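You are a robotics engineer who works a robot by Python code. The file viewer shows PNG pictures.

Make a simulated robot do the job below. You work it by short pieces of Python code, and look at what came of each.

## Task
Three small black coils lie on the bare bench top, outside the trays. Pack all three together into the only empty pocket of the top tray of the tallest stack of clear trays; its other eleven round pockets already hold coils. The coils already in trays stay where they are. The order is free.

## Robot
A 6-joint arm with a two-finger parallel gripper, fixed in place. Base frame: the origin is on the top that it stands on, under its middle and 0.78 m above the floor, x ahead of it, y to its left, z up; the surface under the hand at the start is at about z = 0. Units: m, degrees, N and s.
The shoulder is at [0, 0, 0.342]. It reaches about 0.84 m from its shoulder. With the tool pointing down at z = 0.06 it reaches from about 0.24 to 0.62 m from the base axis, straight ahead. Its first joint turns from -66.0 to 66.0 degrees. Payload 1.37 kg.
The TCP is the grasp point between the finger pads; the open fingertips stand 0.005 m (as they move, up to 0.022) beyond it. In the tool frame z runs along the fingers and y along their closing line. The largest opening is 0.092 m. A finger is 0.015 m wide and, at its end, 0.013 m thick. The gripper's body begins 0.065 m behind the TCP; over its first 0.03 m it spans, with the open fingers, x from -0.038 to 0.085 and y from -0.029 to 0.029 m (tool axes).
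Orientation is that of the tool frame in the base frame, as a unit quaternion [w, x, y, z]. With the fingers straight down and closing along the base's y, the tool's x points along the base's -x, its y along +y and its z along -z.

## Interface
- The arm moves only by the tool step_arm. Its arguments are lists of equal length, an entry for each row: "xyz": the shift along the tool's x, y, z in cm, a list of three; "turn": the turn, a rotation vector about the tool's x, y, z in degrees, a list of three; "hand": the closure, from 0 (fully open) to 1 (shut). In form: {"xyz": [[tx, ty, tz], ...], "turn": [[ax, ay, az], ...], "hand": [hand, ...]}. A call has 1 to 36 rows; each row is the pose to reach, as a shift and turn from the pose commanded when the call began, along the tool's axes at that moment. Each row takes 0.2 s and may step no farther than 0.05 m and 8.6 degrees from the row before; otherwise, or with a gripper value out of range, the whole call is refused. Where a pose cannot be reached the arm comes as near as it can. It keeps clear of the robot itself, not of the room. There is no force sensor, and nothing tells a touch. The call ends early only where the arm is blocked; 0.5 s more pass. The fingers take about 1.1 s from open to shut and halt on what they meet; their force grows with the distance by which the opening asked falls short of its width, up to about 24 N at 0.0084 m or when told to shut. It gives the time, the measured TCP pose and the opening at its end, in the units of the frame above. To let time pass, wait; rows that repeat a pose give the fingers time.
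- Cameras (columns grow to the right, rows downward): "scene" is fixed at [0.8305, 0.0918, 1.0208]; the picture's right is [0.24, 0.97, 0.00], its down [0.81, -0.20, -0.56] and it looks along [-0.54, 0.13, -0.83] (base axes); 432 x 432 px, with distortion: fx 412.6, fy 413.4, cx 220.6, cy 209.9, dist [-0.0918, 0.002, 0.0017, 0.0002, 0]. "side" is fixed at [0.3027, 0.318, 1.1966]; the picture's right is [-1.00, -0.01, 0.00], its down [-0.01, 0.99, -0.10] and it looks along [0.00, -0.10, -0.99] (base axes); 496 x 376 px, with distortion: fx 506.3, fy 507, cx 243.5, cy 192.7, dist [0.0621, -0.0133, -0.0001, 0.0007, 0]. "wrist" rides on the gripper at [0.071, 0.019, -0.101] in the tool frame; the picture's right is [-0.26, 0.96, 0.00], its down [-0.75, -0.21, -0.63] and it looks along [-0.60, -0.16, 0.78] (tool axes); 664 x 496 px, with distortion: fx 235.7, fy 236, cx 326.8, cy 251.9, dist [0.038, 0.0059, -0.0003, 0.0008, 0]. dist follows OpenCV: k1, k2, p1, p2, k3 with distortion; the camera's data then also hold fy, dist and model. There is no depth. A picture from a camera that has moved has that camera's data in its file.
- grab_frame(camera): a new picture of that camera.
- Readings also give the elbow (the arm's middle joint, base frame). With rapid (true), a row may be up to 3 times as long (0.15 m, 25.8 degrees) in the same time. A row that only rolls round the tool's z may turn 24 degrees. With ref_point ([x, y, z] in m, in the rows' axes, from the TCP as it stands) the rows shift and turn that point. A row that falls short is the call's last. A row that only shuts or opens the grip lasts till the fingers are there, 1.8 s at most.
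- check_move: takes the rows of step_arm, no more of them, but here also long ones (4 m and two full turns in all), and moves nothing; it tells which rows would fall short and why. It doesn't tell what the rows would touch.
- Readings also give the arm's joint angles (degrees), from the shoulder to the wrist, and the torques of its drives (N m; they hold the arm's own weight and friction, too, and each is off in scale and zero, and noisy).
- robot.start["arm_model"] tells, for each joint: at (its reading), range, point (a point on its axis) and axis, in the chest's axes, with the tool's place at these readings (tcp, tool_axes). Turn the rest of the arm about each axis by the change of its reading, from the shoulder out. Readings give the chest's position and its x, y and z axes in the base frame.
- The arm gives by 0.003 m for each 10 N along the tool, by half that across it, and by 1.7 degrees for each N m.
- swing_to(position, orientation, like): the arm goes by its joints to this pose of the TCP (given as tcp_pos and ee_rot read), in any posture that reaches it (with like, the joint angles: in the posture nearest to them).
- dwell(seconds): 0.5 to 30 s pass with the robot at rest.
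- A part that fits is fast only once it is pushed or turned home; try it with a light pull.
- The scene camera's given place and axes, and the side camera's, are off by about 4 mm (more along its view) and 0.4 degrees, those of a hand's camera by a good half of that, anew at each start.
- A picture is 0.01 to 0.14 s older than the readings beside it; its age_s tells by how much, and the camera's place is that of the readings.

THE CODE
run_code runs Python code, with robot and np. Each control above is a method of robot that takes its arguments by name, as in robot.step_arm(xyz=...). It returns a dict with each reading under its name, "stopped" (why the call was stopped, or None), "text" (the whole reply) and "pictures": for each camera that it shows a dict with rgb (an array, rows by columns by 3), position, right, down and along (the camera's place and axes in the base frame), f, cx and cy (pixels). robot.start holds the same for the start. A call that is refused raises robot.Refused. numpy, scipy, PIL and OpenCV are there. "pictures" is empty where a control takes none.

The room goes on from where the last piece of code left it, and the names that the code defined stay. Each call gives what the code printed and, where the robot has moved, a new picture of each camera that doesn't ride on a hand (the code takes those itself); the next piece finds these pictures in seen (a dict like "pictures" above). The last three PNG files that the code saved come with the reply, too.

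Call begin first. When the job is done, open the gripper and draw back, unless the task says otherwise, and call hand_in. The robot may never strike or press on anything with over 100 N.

Request:
begin()

```text
The code runs in /workdir/runs/start0.
clock: 0.0
tcp_pos: [0.3905, 0.1355, 0.5134]
ee_rot: [-0.001, -0.001, 1.0, 0.0]
opening: 0.0917
joint angles: [-19.1, 16.7, 0.0, 73.1, 0.0, 90.2, 19.0]
joint torques: [0.59, -8.78, -1.28, -3.69, 0.05, 0.02, 0.07]
elbow: [0.1278, 0.0414, 0.6748]
chest position: [-0.0004, 0.0009, 0.3404]
chest axes: [[1.0, 0.0004, 0.0], [-0.0004, 1.0, 0.0], [0.0, 0.0, 1.0]]
at 0 s; pictures: scene, side
```

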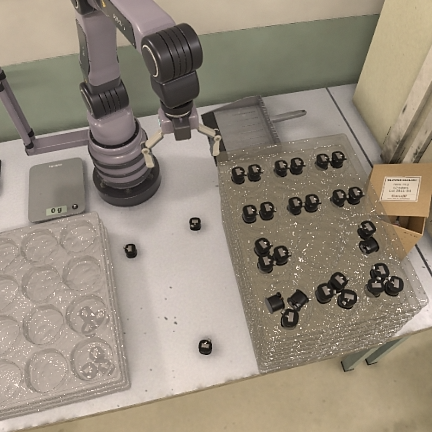

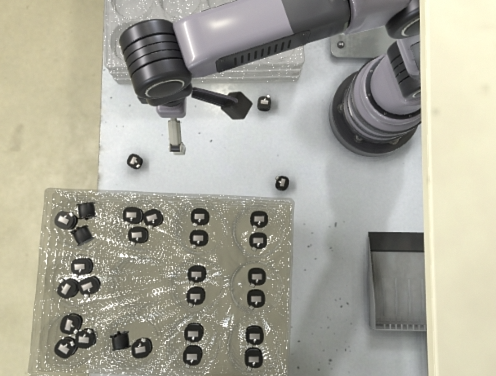

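```python
from PIL import Image
import cv2
print(robot.start.keys())
print(robot.start['arm_model'])
for k,p in robot.start['pictures'].items():
    print(k,{a:b for a,b in p.items() if a!='rgb'})
def save(p,name,s=2,box=None):
    im=Image.fromarray(p['rgb'] if isinstance(p,dict) else p)
    if box: im=im.crop(box)
    im=im.resize((int(im.width*s),int(im.height*s)),Image.LANCZOS); im.save(name)
save(robot.start['pictures']['scene'],'scene.png',2.5)
save(robot.start['pictures']['side'],'side.png',2.5)
r=robot.grab_frame(camera='wrist')
print(r['text'])
w=r['pictures']['wrist'];print({a:b for a,b in w.items() if a!='rgb'})
save(w,'wrist.png',2)
```

```text
dict_keys(['stopped', 'text', 'clock', 'tcp_pos', 'ee_rot', 'opening', 'joint angles', 'joint torques', 'elbow', 'chest position', 'chest axes', 'pictures', 'arm_model'])
{'at': [-19.07, 16.69, 0.0, 73.1, -0.01, 90.18, 19.04], 'range': [[-64.0, 64.0], [-84.0, 118.0], [0.0, 0.0], [2.0, 147.0], [-164.0, 164.0], [-115.0, 115.0], [-172.0, 172.0]], 'point': [[0.0, 0.0, -0.122], [0.0, 0.0, 0.0], [0.0292, 0.0101, 0.103], [0.1249, 0.0432, 0.3346], [0.21, 0.0726, 0.3654], [0.391, 0.1351, 0.366], [0.391, 0.1351, 0.298]], 'axis': [[0.0, 0.0, -1.0], [-0.3267, 0.9451, 0.0], [0.0, 0.0, 0.0], [-0.3267, 0.9451, 0.0], [0.9451, 0.3267, 0.0036], [-0.3267, 0.9451, -0.0002], [0.0004, -0.0001, -1.0]], 'slides': [False, False, False, False, False, False, False], 'tcp': [0.391, 0.1351, 0.172], 'tool_axes': [[-1.0, -0.0005, -0.0004], [-0.0005, 1.0, -0.0001], [0.0004, -0.0001, -1.0]]}
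scene {'position': array([0.8305, 0.0918, 1.0208]), 'right': array([0.2378, 0.9713, 0.    ]), 'down': array([ 0.8061, -0.1973, -0.5579]), 'along': array([-0.5419,  0.1326, -0.8299]), 'f': 412.6, 'cx': 220.6, 'cy': 209.9, 'fy': 413.4, 'dist': array([-0.0918,  0.002 ,  0.0017,  0.0002,  0.    ]), 'model': 'radial', 'age_s': 0.037}
wrist {'position': array([0.32  , 0.1546, 0.616 ]), 'right': array([2.611e-01, 9.653e-01, 1.000e-04]), 'down': array([ 0.7527, -0.2037,  0.6261]), 'along': array([ 0.6045, -0.1634, -0.7798]), 'f': 235.7, 'cx': 326.8, 'cy': 251.9, 'fy': 236.0, 'dist': array([ 0.038 ,  0.0059, -0.0003,  0.0008,  0.    ]), 'model': 'radial', 'age_s': 0.037}
side {'position': array([0.3027, 0.318 , 1.1966]), 'right': array([-0.9999, -0.013 ,  0.    ]), 'down': array([-0.0129,  0.9949, -0.0998]), 'along': array([ 0.0013, -0.0998, -0.995 ]), 'f': 506.3, 'cx': 243.5, 'cy': 192.7, 'fy': 507.0, 'dist': array([ 0.0621, -0.0133, -0.0001,  0.0007,  0.    ]), 'model': 'radial', 'age_s': 0.046}
taken
{'position': array([0.32  , 0.1546, 0.616 ]), 'right': array([2.611e-01, 9.653e-01, 1.000e-04]), 'down': array([ 0.7527, -0.2037,  0.6261]), 'along': array([ 0.6045, -0.1634, -0.7798]), 'f': 235.7, 'cx': 326.8, 'cy': 251.9, 'fy': 236.0, 'dist': array([ 0.038 ,  0.0059, -0.0003,  0.0008,  0.    ]), 'model': 'radial', 'age_s': 0.037}
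at 0 s; pictures: scene.png, side.png, wrist.png
```

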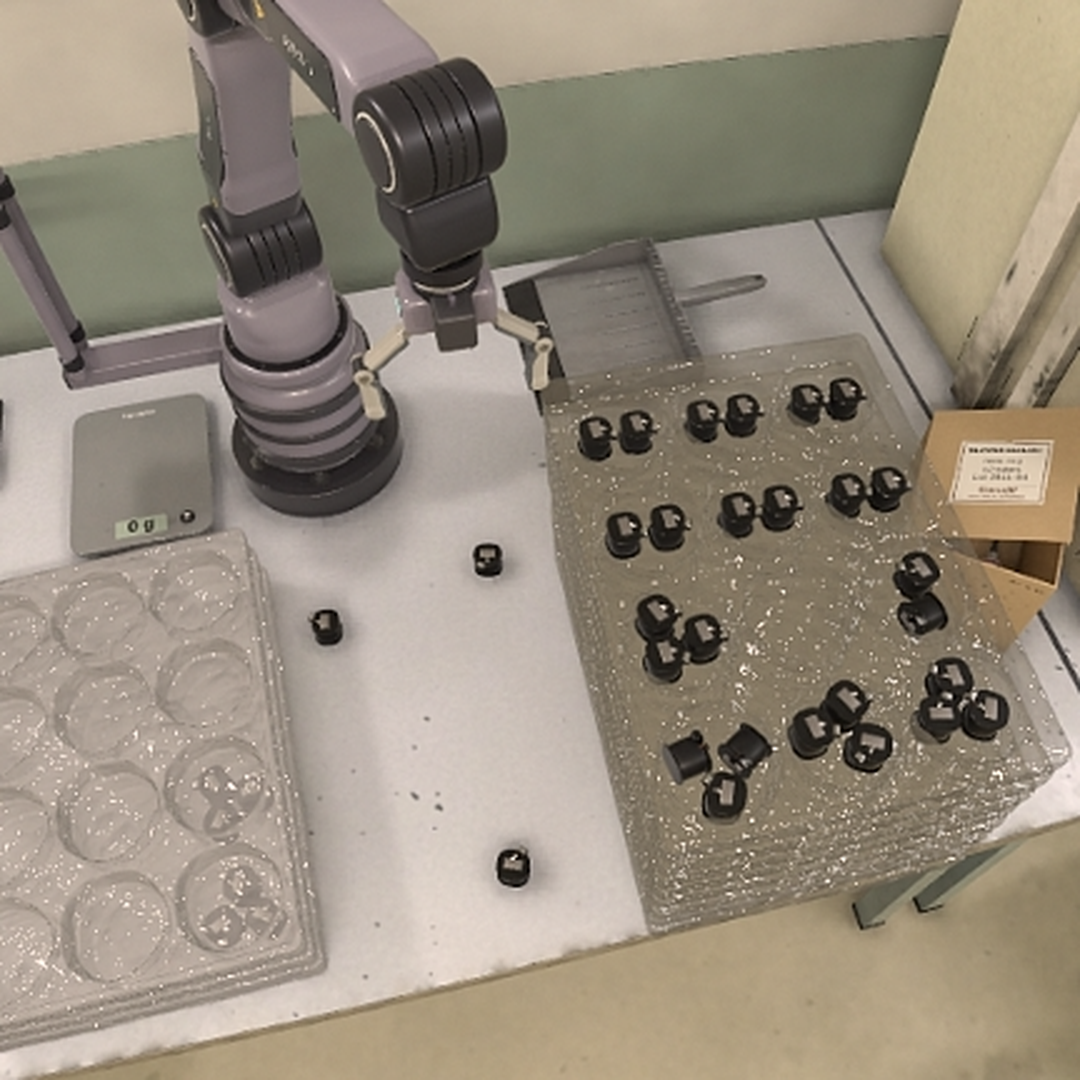

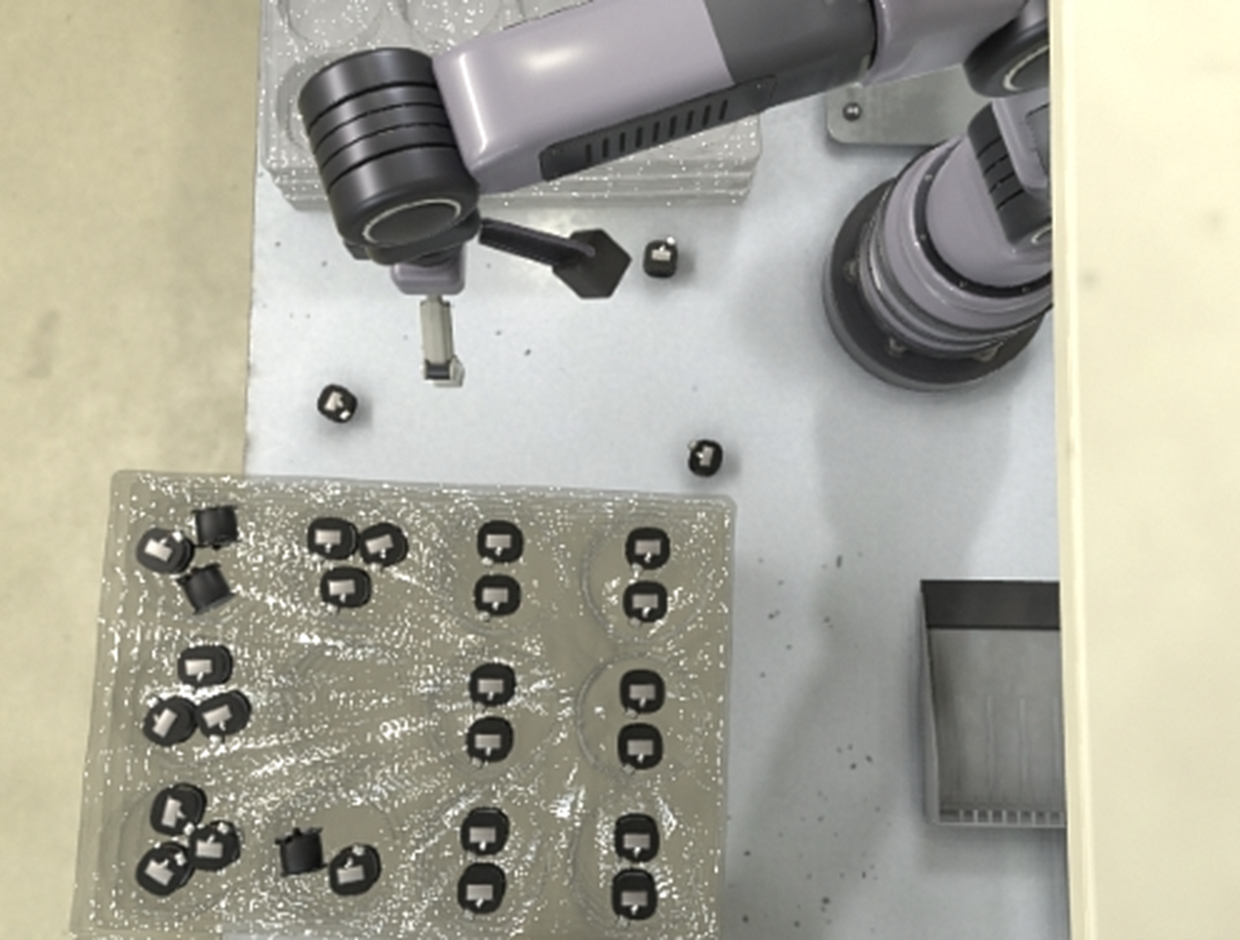

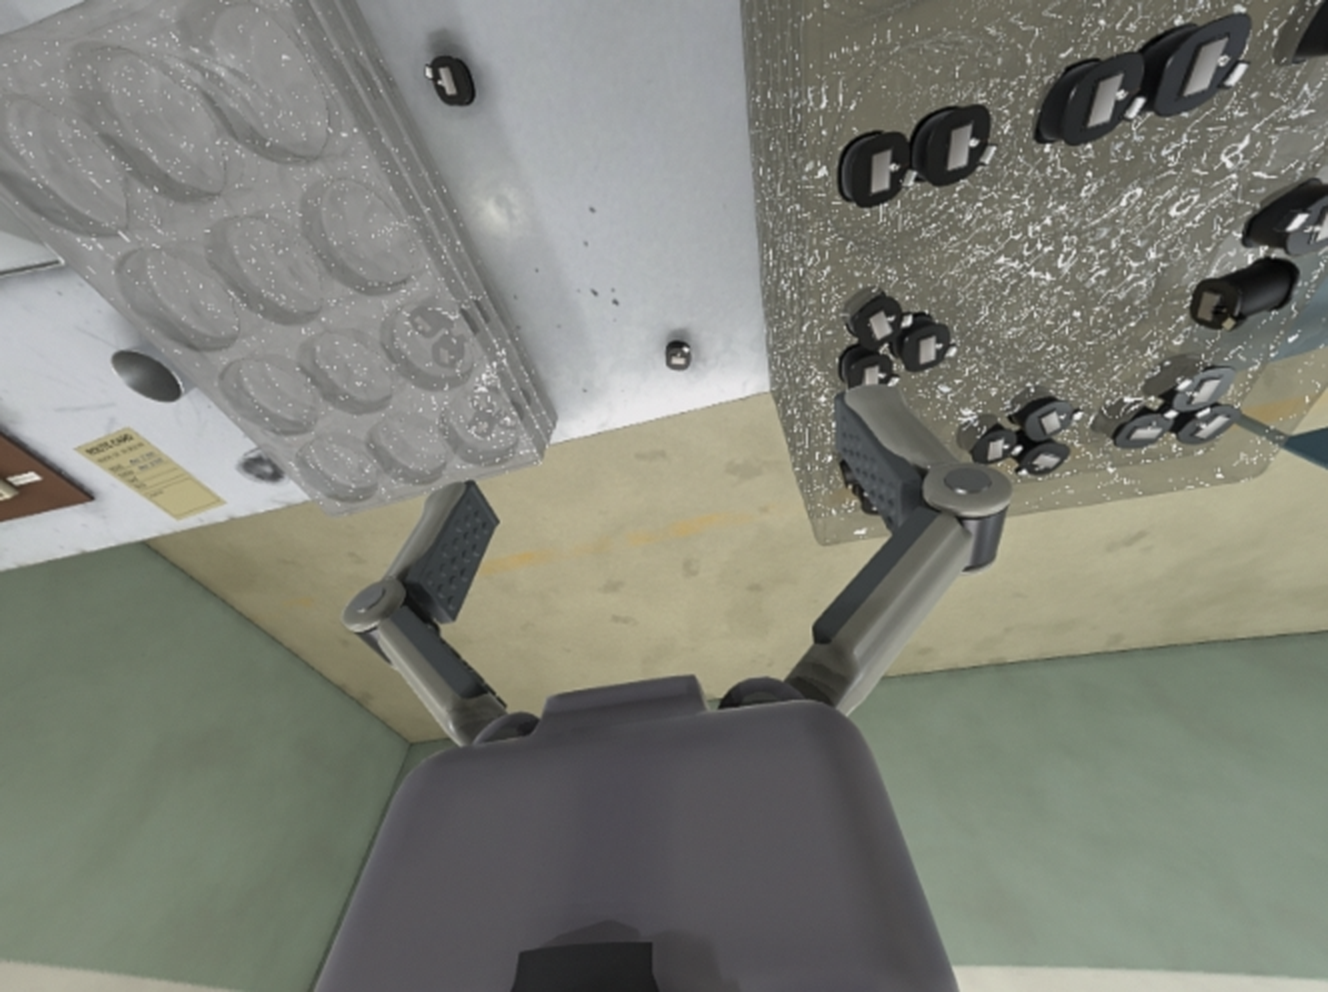

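```python
from scipy.spatial.transform import Rotation as Rot
def K(p): return np.array([[p['f'],0,p['cx']],[0,p['fy'],p['cy']],[0,0,1.]])
def RM(p):
    M=np.array([p['right'],p['down'],p['along']],float)
    u,s,vt=np.linalg.svd(M); return u@vt
def ray(p,u,v):
    x=cv2.undistortPoints(np.array([[[u,v]]],float),K(p),np.array(p['dist'],float))[0,0]
    d=RM(p).T@np.array([x[0],x[1],1]); return np.array(p['position'],float),d/np.linalg.norm(d)
def onz(p,u,v,z):
    o,d=ray(p,u,v); return o+d*(z-o[2])/d[2]
def proj(p,X):
    X=np.atleast_2d(np.array(X,float))
    c=(X-p['position'])@RM(p).T
    return cv2.projectPoints(c,np.zeros(3),np.zeros(3),K(p),np.array(p['dist'],float))[0][:,0]
def tri(obs):
    A=np.zeros((3,3));b=np.zeros(3);rs=[]
    for p,u,v in obs:
        o,d=ray(p,u,v);M=np.eye(3)-np.outer(d,d);A+=M;b+=M@o;rs.append((o,M))
    X=np.linalg.solve(A,b);return X,[round(float(np.linalg.norm(M@(X-o))),4) for o,M in rs]
np.set_printoptions(precision=4,suppress=True)
S=robot.start['pictures'];sc=S['scene'];sd=S['side'];w0=S['wrist']
def f(x,s=2.5): return (x+0.5)/s-0.5
pts={'A':((326,622),(661,253),(447,80)),'B':((487,553),(706,455),None),'C':((513,862),(337,402),(678,354)),
'r1c1a':((595,432),(648,548),None),'r1c3b':((845,392),(633,897),None),
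'r2c1a':((624,528),(499,541),(881,168)),'r2c1b':((668,520),(496,594),(959,146)),'r2c2a':((738,507),(491,686),(1106,99)),'r2c2b':((780,500),(488,741),(1208,66)),
'r3c1':((704,631),(342,588),(927,346)),'r3c3':((918,568),(352,873),None),'r4c2':((847,697),(218,716),(1051,417)),'r4c1':((725,793),(160,551),None),
'corner':((1072,757),(72,935),None),'cornerB':((545,385),(733,497),None),'cornerC':((650,890),(115,470),(820,545))}
for k,(a,b,c) in pts.items():
    o=[(sc,f(a[0]),f(a[1])),(sd,f(b[0]),f(b[1]))]
    if c:o.append((w0,f(c[0],2),f(c[1],2)))
    print(k,*tri(o))
save(sc,'scene.png',5,(200,110,432,380))
save(sd,'side.png',4,(20,170,310,376))
```

```text
A [ 0.2554 -0.0166  0.0418] [0.0026, 0.005, 0.0034]
B [0.2147 0.172  0.0464] [0.0045, 0.0045]
C [0.5525 0.125  0.0272] [0.0043, 0.0076, 0.0041]
r1c1a [0.2747 0.2709 0.303 ] [0.0037, 0.0037]
r1c3b [0.2828 0.509  0.3034] [0.0034, 0.0034]
r2c1a [0.3772 0.2677 0.2978] [0.0028, 0.0054, 0.0031]
r2c1b [0.3787 0.3055 0.2988] [0.0024, 0.0049, 0.0029]
r2c2a [0.3805 0.3688 0.2993] [0.0034, 0.0054, 0.0027]
r2c2b [0.3819 0.4068 0.2998] [0.0034, 0.005, 0.0026]
r3c1 [0.4868 0.3024 0.2968] [0.0032, 0.0057, 0.003]
r3c3 [0.4747 0.495  0.3011] [0.0041, 0.0041]
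r4c2 [0.5682 0.392  0.2972] [0.0039, 0.0064, 0.0033]
r4c1 [0.617  0.2767 0.3012] [0.0043, 0.0043]
corner [0.6583 0.5349 0.308 ] [0.0034, 0.0034]
cornerB [0.2165 0.2368 0.3116] [0.0016, 0.0016]
cornerC [0.6631 0.217  0.2831] [0.0137, 0.0056, 0.0096]
at 0 s; pictures: scene.png, side.png
```

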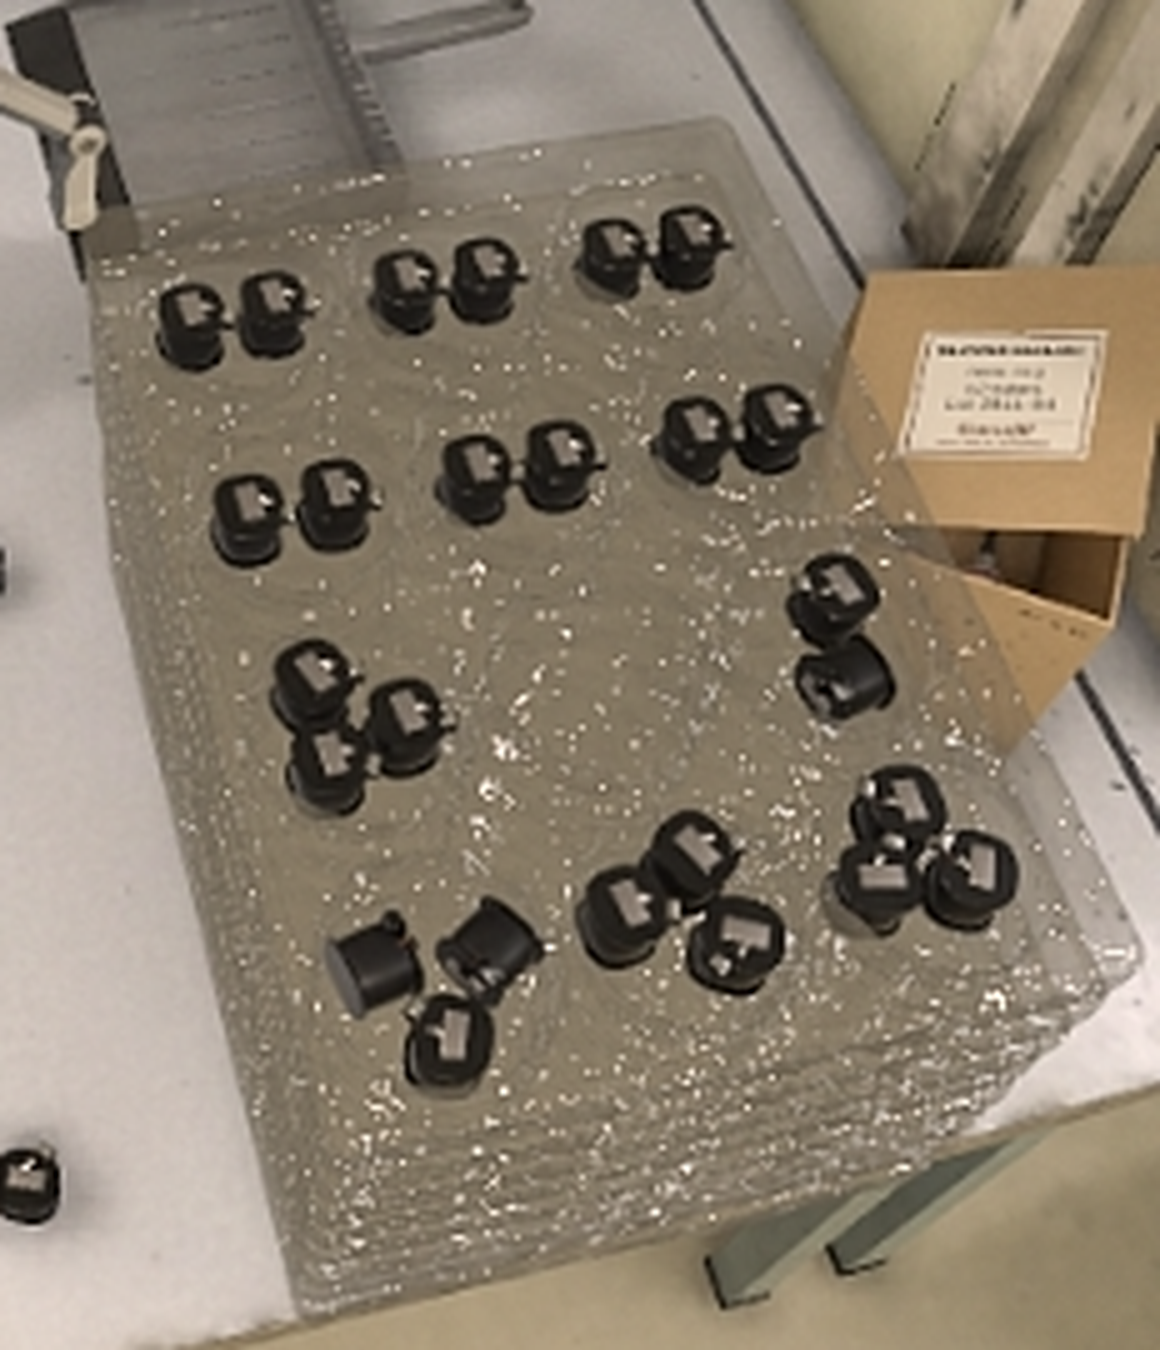

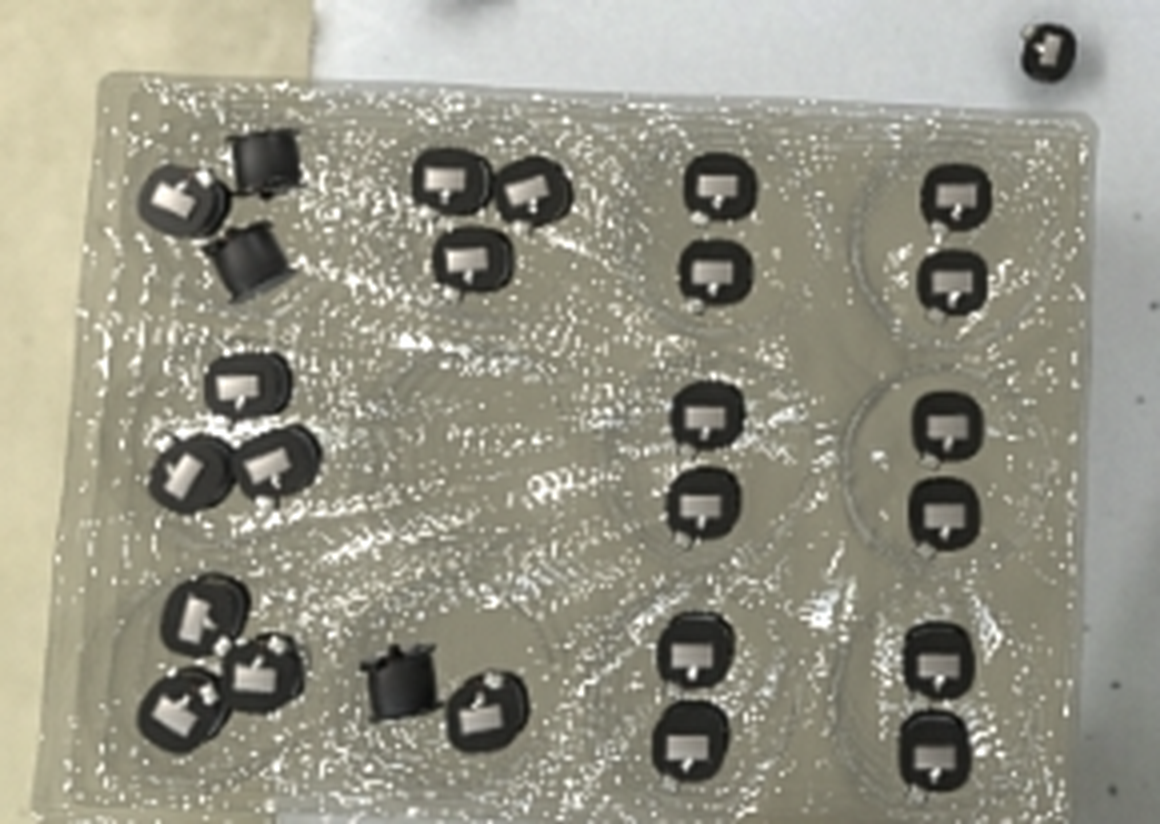

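```python
def q2R(q): return Rot.from_quat([q[1],q[2],q[3],q[0]])
def R2q(R):
    x,y,z,w=R.as_quat(); return [w,x,y,z]
R0=Rot.from_matrix(np.diag([-1.,1,-1]))
def ori(yaw=0,tilt=0,az=None):
    # yaw about base z; tilt: fingers lean toward azimuth az (default yaw)
    if az is None: az=yaw
    a=np.radians(az); ax=np.array([np.sin(a),-np.cos(a),0])
    return Rot.from_rotvec(ax*np.radians(tilt))*Rot.from_euler('z',yaw,degrees=True)*R0
st={'p':np.array(robot.start['tcp_pos'],float),'R':q2R(robot.start['ee_rot']),'h':0.0,'last':robot.start}
def rows(p,R,h,step=0.03,ang=6,p0=None,Rs=None):
    p0=st['p'];Rs=st['R']
    d=Rs.inv().apply(np.array(p)-p0); rv=(Rs.inv()*R).as_rotvec()
    n=int(max(1,np.ceil(np.linalg.norm(d)/step),np.ceil(np.degrees(np.linalg.norm(rv))/ang)))
    return dict(xyz=[(d*100*(i+1)/n).tolist() for i in range(n)],turn=[(np.degrees(rv)*(i+1)/n).tolist() for i in range(n)],hand=[float(h)]*n)
def show(r):
    print('pos',np.array(r['tcp_pos']),'err',np.array(r['tcp_pos'])-st['p'],'angerr',np.degrees((q2R(r['ee_rot'])*st['R'].inv()).as_rotvec()).round(2),'open',r['opening'],'stop',r['stopped'],'\n  q',r['joint angles'],'tq',r['joint torques'])
def chk(p,R=None,**k):
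    R=st['R'] if R is None else R
    print(robot.check_move(**rows(p,R,st['h'],**k))['text'])
def go(p,R=None,h=None,step=0.03,ang=6):
    R=st['R'] if R is None else R; h=st['h'] if h is None else h
    r=robot.step_arm(**rows(p,R,h,step,ang))
    st.update(p=np.array(p,float),R=R,h=h,last=r)
    show(r)
    if r['stopped'] or np.linalg.norm(np.array(r['tcp_pos'])-st['p'])>0.006:
        print(r['text']); st.update(p=np.array(r['tcp_pos']),R=q2R(r['ee_rot'])); raise RuntimeError('move fell short')
    return r
def grip(h):
    r=robot.step_arm(xyz=[[0,0,0]],turn=[[0,0,0]],hand=[h]); st.update(h=h,last=r); show(r); return r
def snap(cam='wrist'):
    return robot.grab_frame(camera=cam)['pictures'][cam]
print(ori(0,20).apply([0,0,1]))
chk([0.40,0.32,0.43],ori(38))
r=go([0.40,0.32,0.43],ori(38))
print(r['text'], r['pictures'].keys())
w1=snap();save(w1,'wrist.png',2)
```

```text
[ 0.342   0.     -0.9397]
every row is in reach
pos [0.4019 0.3198 0.4326] err [ 0.0019 -0.0002  0.0026] angerr [ 0.15 -0.07  0.07] open 0.0917 stop None 
  q [-38.5, 34.8, 0.0, 60.0, 0.0, 85.0, 0.5] tq [-0.06, -12.92, -0.89, -3.76, 0.18, -0.02, 0.09]
clock: 1.9
tcp_pos: [0.4019, 0.3198, 0.4326]
ee_rot: [0.001, -0.326, 0.945, 0.001]
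opening: 0.0917
joint angles: [-38.5, 34.8, 0.0, 60.0, 0.0, 85.0, 0.5]
joint torques: [-0.06, -12.92, -0.89, -3.76, 0.18, -0.02, 0.09]
elbow: [0.1817, 0.1437, 0.6196]
joints allow a turn about the tool's z of: [170.0, -170.0]
chest position: [-0.0004, 0.0009, 0.3404]
chest axes: [[1.0, 0.0, 0.0], [0.0, 1.0, 0.0], [0.0, 0.0, 1.0]] dict_keys([])
at 2 s; pictures: scene, side, wrist.png
```

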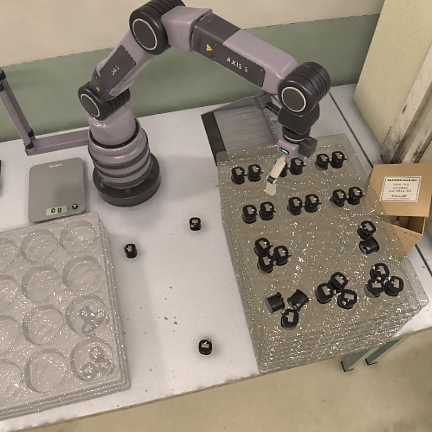

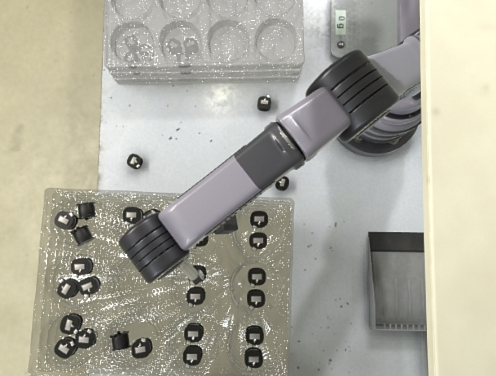

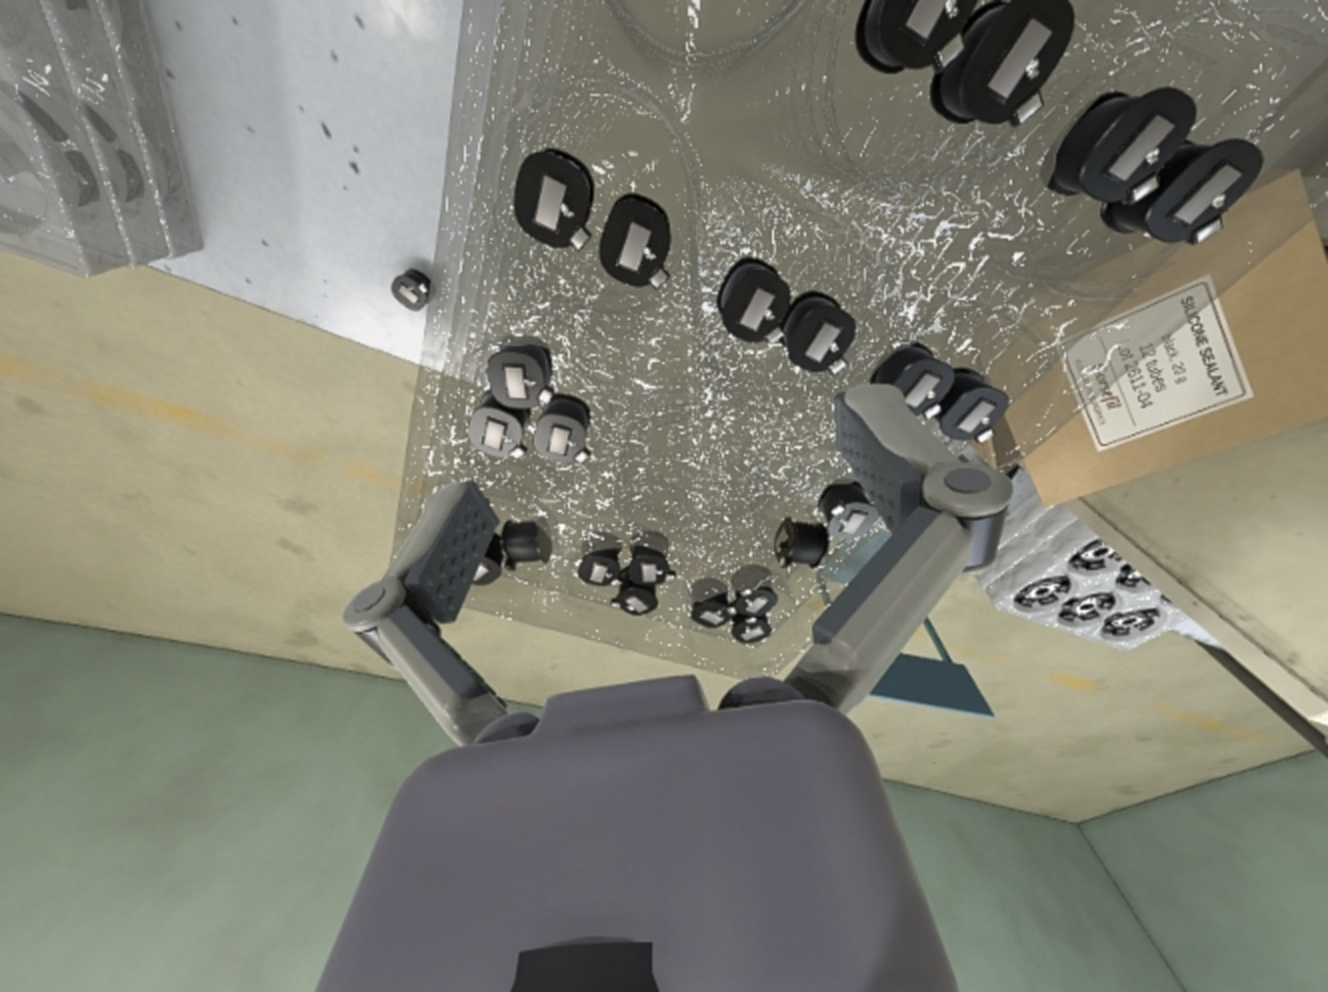

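```python
chk([0.45,0.36,0.37],ori(38))
r=go([0.45,0.36,0.37],ori(38))
w2=snap();save(w2,'w2.png',2)
chk([0.46,0.28,0.38],ori(90))
r=go([0.46,0.28,0.38],ori(90))
w3=snap();save(w3,'w3.png',2)
```

```text
every row is in reach
pos [0.4499 0.3621 0.3688] err [-0.0001  0.0021 -0.0012] angerr [ 0.18 -0.18  0.03] open 0.0917 stop None 
  q [-38.8, 49.8, 0.0, 43.8, 0.1, 86.1, 0.9] tq [0.31, -14.03, -0.91, -3.79, 0.11, 0.05, 0.11]
every row is in reach
pos [0.4612 0.2782 0.3818] err [ 0.0012 -0.0018  0.0018] angerr [ 0.16 -0.   -0.16] open 0.0917 stop None 
  q [-31.1, 40.5, 0.0, 59.5, 0.2, 79.9, -58.8] tq [0.94, -13.62, -1.04, -3.47, 0.07, -0.05, 0.06]
at 5 s; pictures: scene, side, w2.png, w3.png
```

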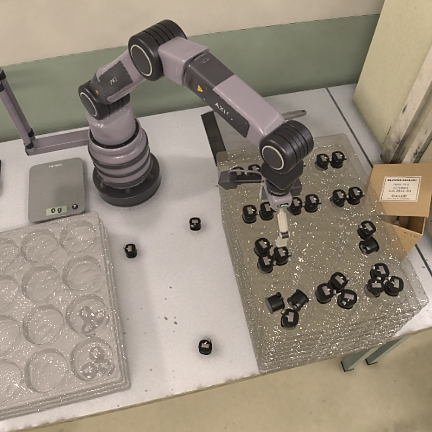

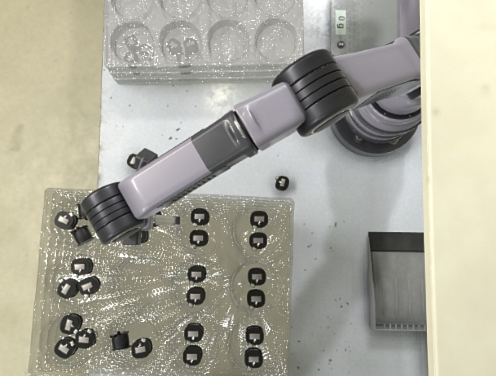

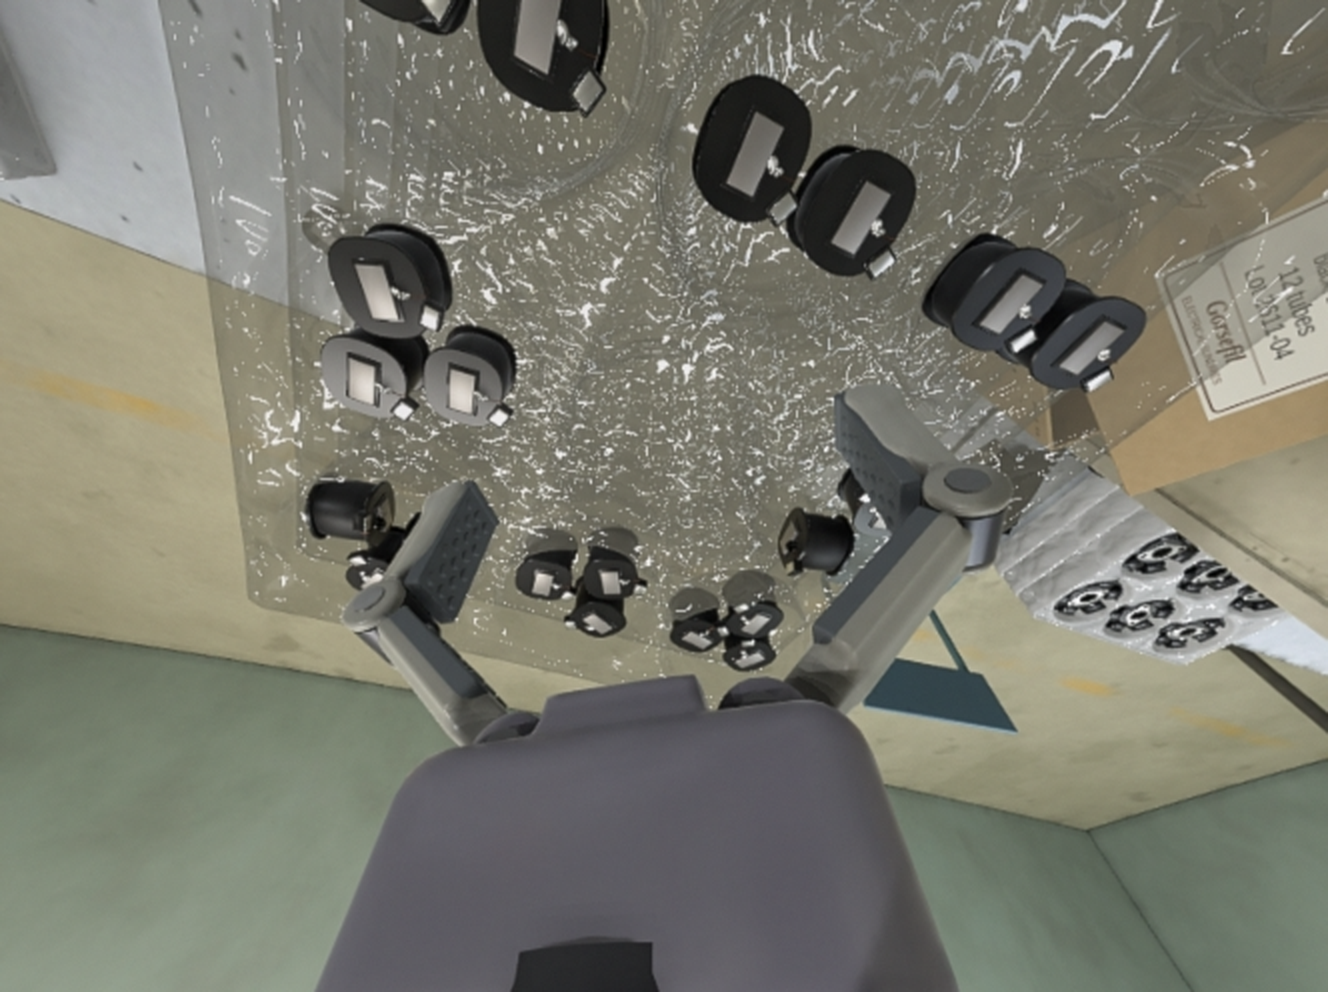

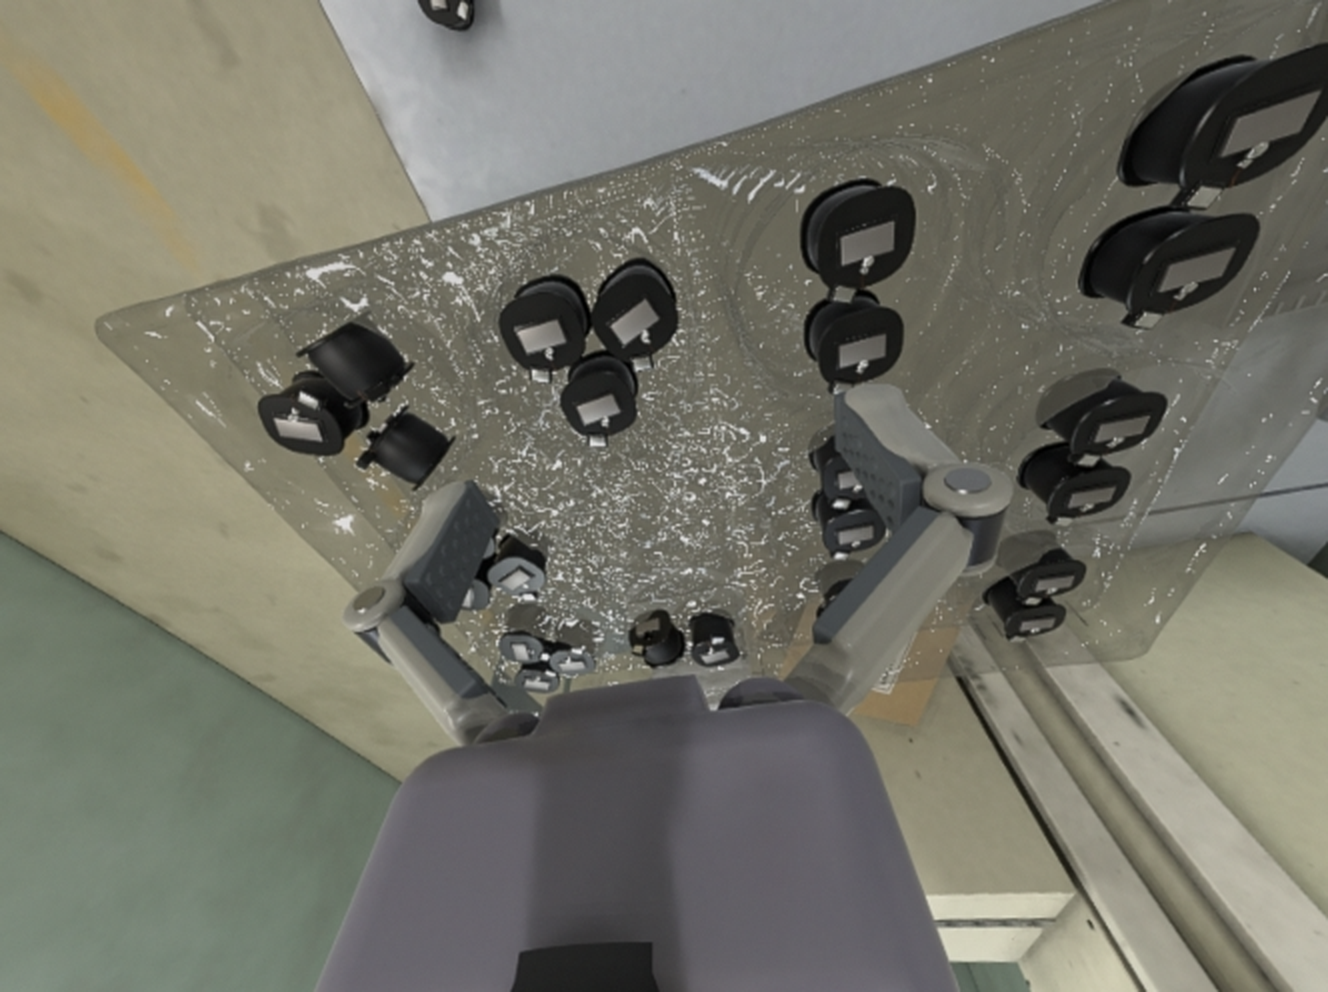

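```python
def T(*a): return tri([(p,f(u,2),f(v,2)) for p,u,v in a])
P={}
P['r2c1a']=T((w0,881,168),(w1,549,201),(w3,867,243))
P['r2c1b']=T((w0,959,146),(w1,634,247),(w3,861,351))
P['r2c2a']=T((w0,1106,99),(w1,759,311),(w2,755,153))
P['r2c2b']=T((w0,1208,66),(w1,826,343),(w2,859,218),(w3,854,535))
P['r2c3a']=T((w1,925,391),(w2,1011,305))
P['r2c3b']=T((w1,980,415),(w2,1091,346))
P['r1c2a']=T((w1,925,5),(w3,1120,426))
P['r1c2b']=T((w1,1018,62),(w3,1091,495))
P['r1c3a']=T((w1,1143,148),(w3,1053,580))
P['r1c3b']=T((w1,1211,194),(w3,1035,620))
P['r3c1a']=T((w1,516,383),(w2,379,292),(w3,634,322))
P['r3c1b']=T((w1,494,436),(w2,361,383),(w3,540,335))
P['r3c1c']=T((w0,927,346),(w1,561,440),(w2,461,390),(w3,598,408))
P['r4c2a']=T((w0,1051,417),(w1,649,573),(w2,610,583),(w3,515,578))
P['r4c2b']=T((w1,598,572),(w2,542,584))
P['r4c2c']=T((w1,637,602),(w2,598,622))
P['corner']=T((w0,820,545),(w2,249,604),(w3,97,322))
for k,v in P.items():print(k,*v)
def ortho(p,z,xr=(0.2,0.68),yr=(0.2,0.58),res=0.0004):
    xs=np.arange(xr[0],xr[1],res);ys=np.arange(yr[0],yr[1],res)
    X,Y=np.meshgrid(xs,ys,indexing='ij')  # rows x (down), cols y (right)
    Pw=np.stack([X,Y,np.full_like(X,z)],-1).reshape(-1,3)
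    c=(Pw-p['position'])@RM(p).T
    x=c[:,0]/c[:,2];y=c[:,1]/c[:,2];r2=x*x+y*y;k1,k2,p1,p2,k3=p['dist']
    g=1+k1*r2+k2*r2*r2
    u=p['f']*(x*g+2*p1*x*y+p2*(r2+2*x*x))+p['cx'];v=p['fy']*(y*g+p1*(r2+2*y*y)+2*p2*x*y)+p['cy']
    u[c[:,2]<=0]=-10
    im=cv2.remap(p['rgb'],u.reshape(X.shape).astype('f4'),v.reshape(X.shape).astype('f4'),cv2.INTER_CUBIC)
    return im
def grid(im,xr,yr,res,stp=0.02):
    im=im.copy()
    for x in np.arange(np.ceil(xr[0]/stp-1e-6)*stp,xr[1],stp):
        r=int(round((x-xr[0])/res));cv2.line(im,(0,r),(10,r),(255,0,0),1);cv2.putText(im,'%.2f'%x,(12,r+4),0,0.4,(255,0,0),1)
    for y in np.arange(np.ceil(yr[0]/stp-1e-6)*stp,yr[1],stp):
        c=int(round((y-yr[0])/res));cv2.line(im,(c,0),(c,10),(255,0,0),1);cv2.putText(im,'%.2f'%y,(c-14,22),0,0.4,(255,0,0),1)
    return im
xr=(0.2,0.68);yr=(0.2,0.58)
for n,p in (('o1',w1),('o2',w2),('o3',w3)):
    Image.fromarray(grid(ortho(p,0.30),xr,yr,0.0004)).save(n+'.png')
```

```text
r2c1a [0.3759 0.2628 0.2969] [0.0046, 0.0026, 0.0033]
r2c1b [0.3777 0.3017 0.2959] [0.0041, 0.0024, 0.0026]
r2c2a [0.377  0.3616 0.3081] [0.001, 0.0004, 0.0009]
r2c2b [0.3805 0.4051 0.2952] [0.0041, 0.0006, 0.0027, 0.0027]
r2c3a [0.3812 0.4666 0.2978] [0.0005, 0.0005]
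r2c3b [0.3816 0.5061 0.2956] [0.0004, 0.0004]
r1c2a [0.274  0.3654 0.2957] [0.0002, 0.0002]
r1c2b [0.272  0.4077 0.2928] [0.0002, 0.0002]
r1c3a [0.2721 0.4754 0.2897] [0.0001, 0.0001]
r1c3b [0.2724 0.5174 0.2875] [0.0003, 0.0003]
r3c1a [0.463  0.2641 0.2942] [0.0004, 0.0014, 0.0018]
r3c1b [0.5006 0.2593 0.2946] [0.0007, 0.001, 0.0014]
r3c1c [0.4858 0.2964 0.298 ] [0.0049, 0.0008, 0.0013, 0.0044]
r4c2a [0.5683 0.3864 0.298 ] [0.0062, 0.0011, 0.0006, 0.0046]
r4c2b [0.5874 0.3524 0.294 ] [0.0006, 0.0006]
r4c2c [0.6085 0.3918 0.2935] [0.0005, 0.0005]
corner [0.6398 0.2179 0.3106] [0.0026, 0.0009, 0.0032]
at 5 s; pictures: o1.png, o2.png, o3.png
```

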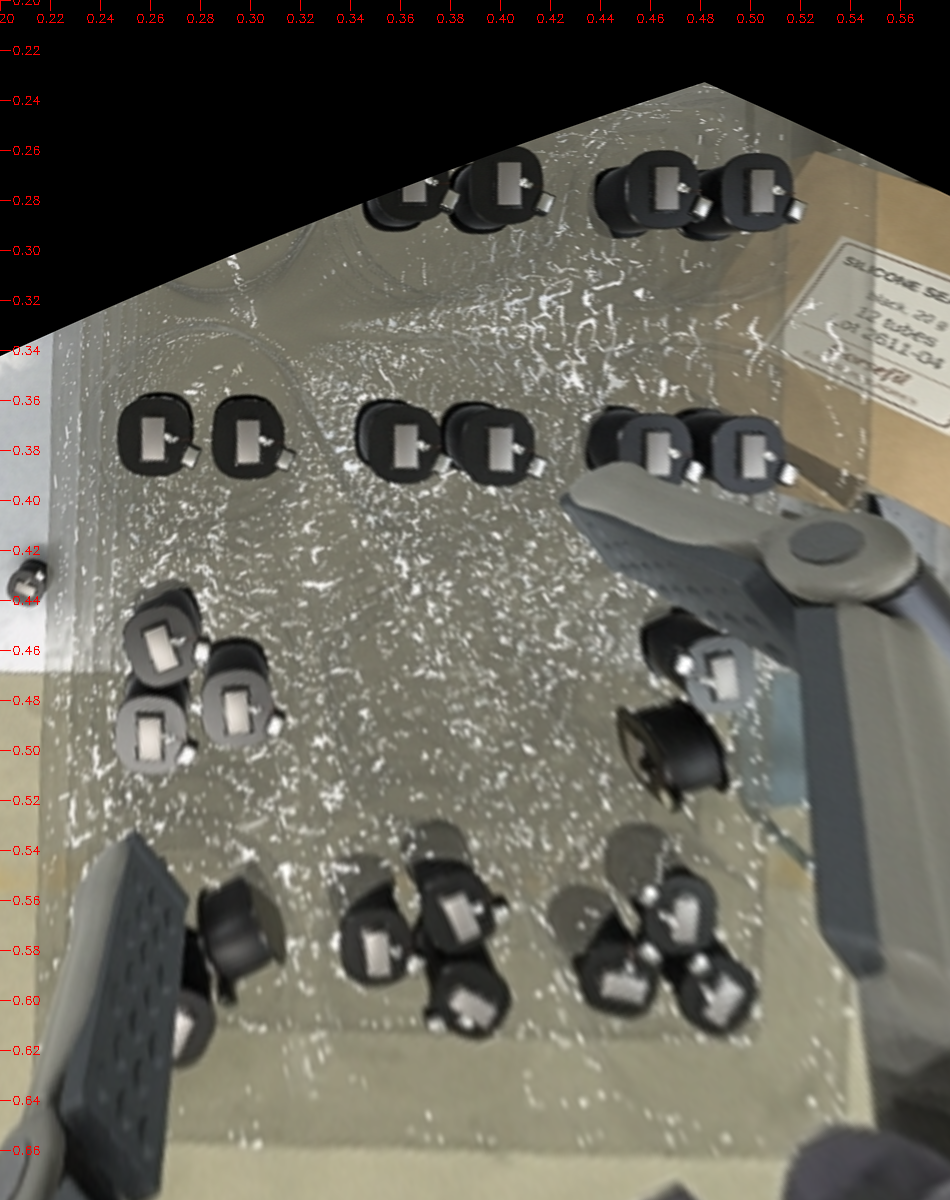

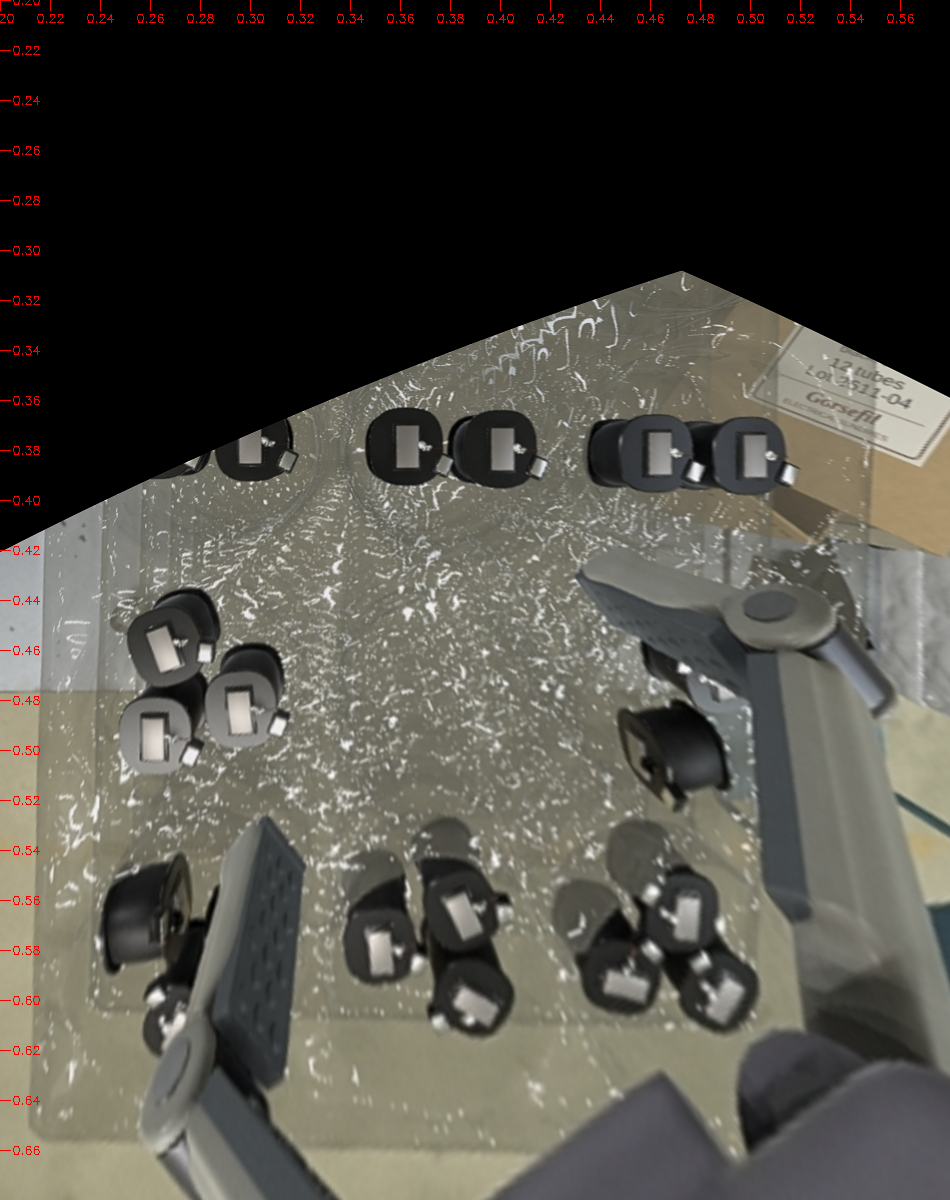

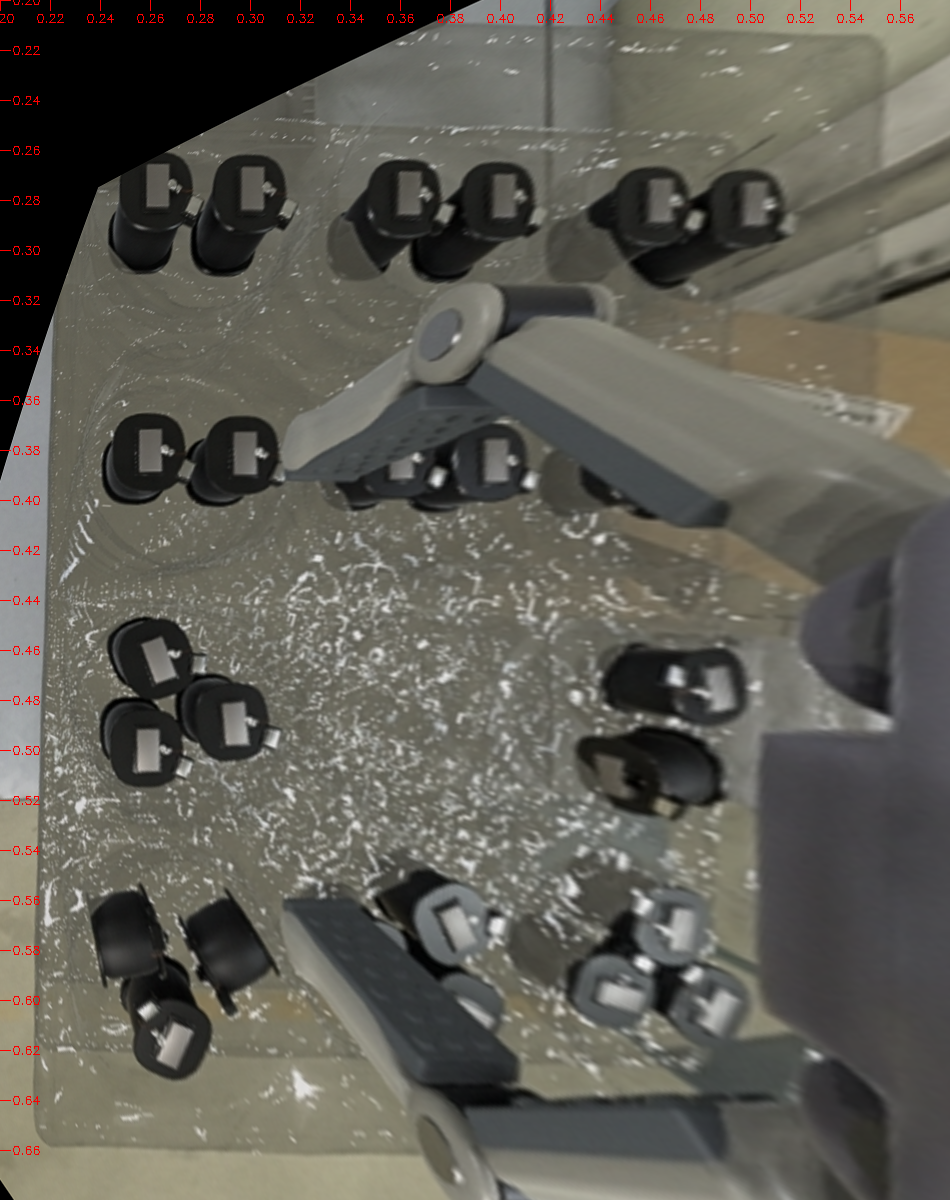

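```python
V={'w0':(w0,robot.start)}
def view(n,s=2):
    r=robot.grab_frame(camera='wrist');p=r['pictures']['wrist'];V[n]=(p,r);save(p,n+'.png',s);return p
r=go([0.50,0.31,0.38],ori(130))
w4=view('w4')
r=go([0.43,0.40,0.38],ori(-20),h=1.0)
w5=view('w5')
print(V['w5'][1].keys())
```

```text
pos [0.5002 0.3091 0.3812] err [ 0.0002 -0.0009  0.0012] angerr [ 0.06 -0.15 -0.05] open 0.0917 stop None 
  q [-31.7, 54.1, 0.0, 32.5, 0.0, 93.2, -98.3] tq [0.38, -15.72, -0.83, -3.46, 0.12, -0.01, 0.09]
pos [0.4318 0.3994 0.3811] err [ 0.0018 -0.0006  0.0011] angerr [-0.25 -0.07 -0.39] open 0.0 stop None 
  q [-42.9, 54.5, 0.0, 31.9, -0.2, 93.8, 63.2] tq [0.42, -15.35, -0.83, -3.48, 0.1, -0.05, 0.08]
dict_keys(['stopped', 'text', 'taken', 'pictures'])
at 13 s; pictures: scene, side, w4.png, w5.png
```

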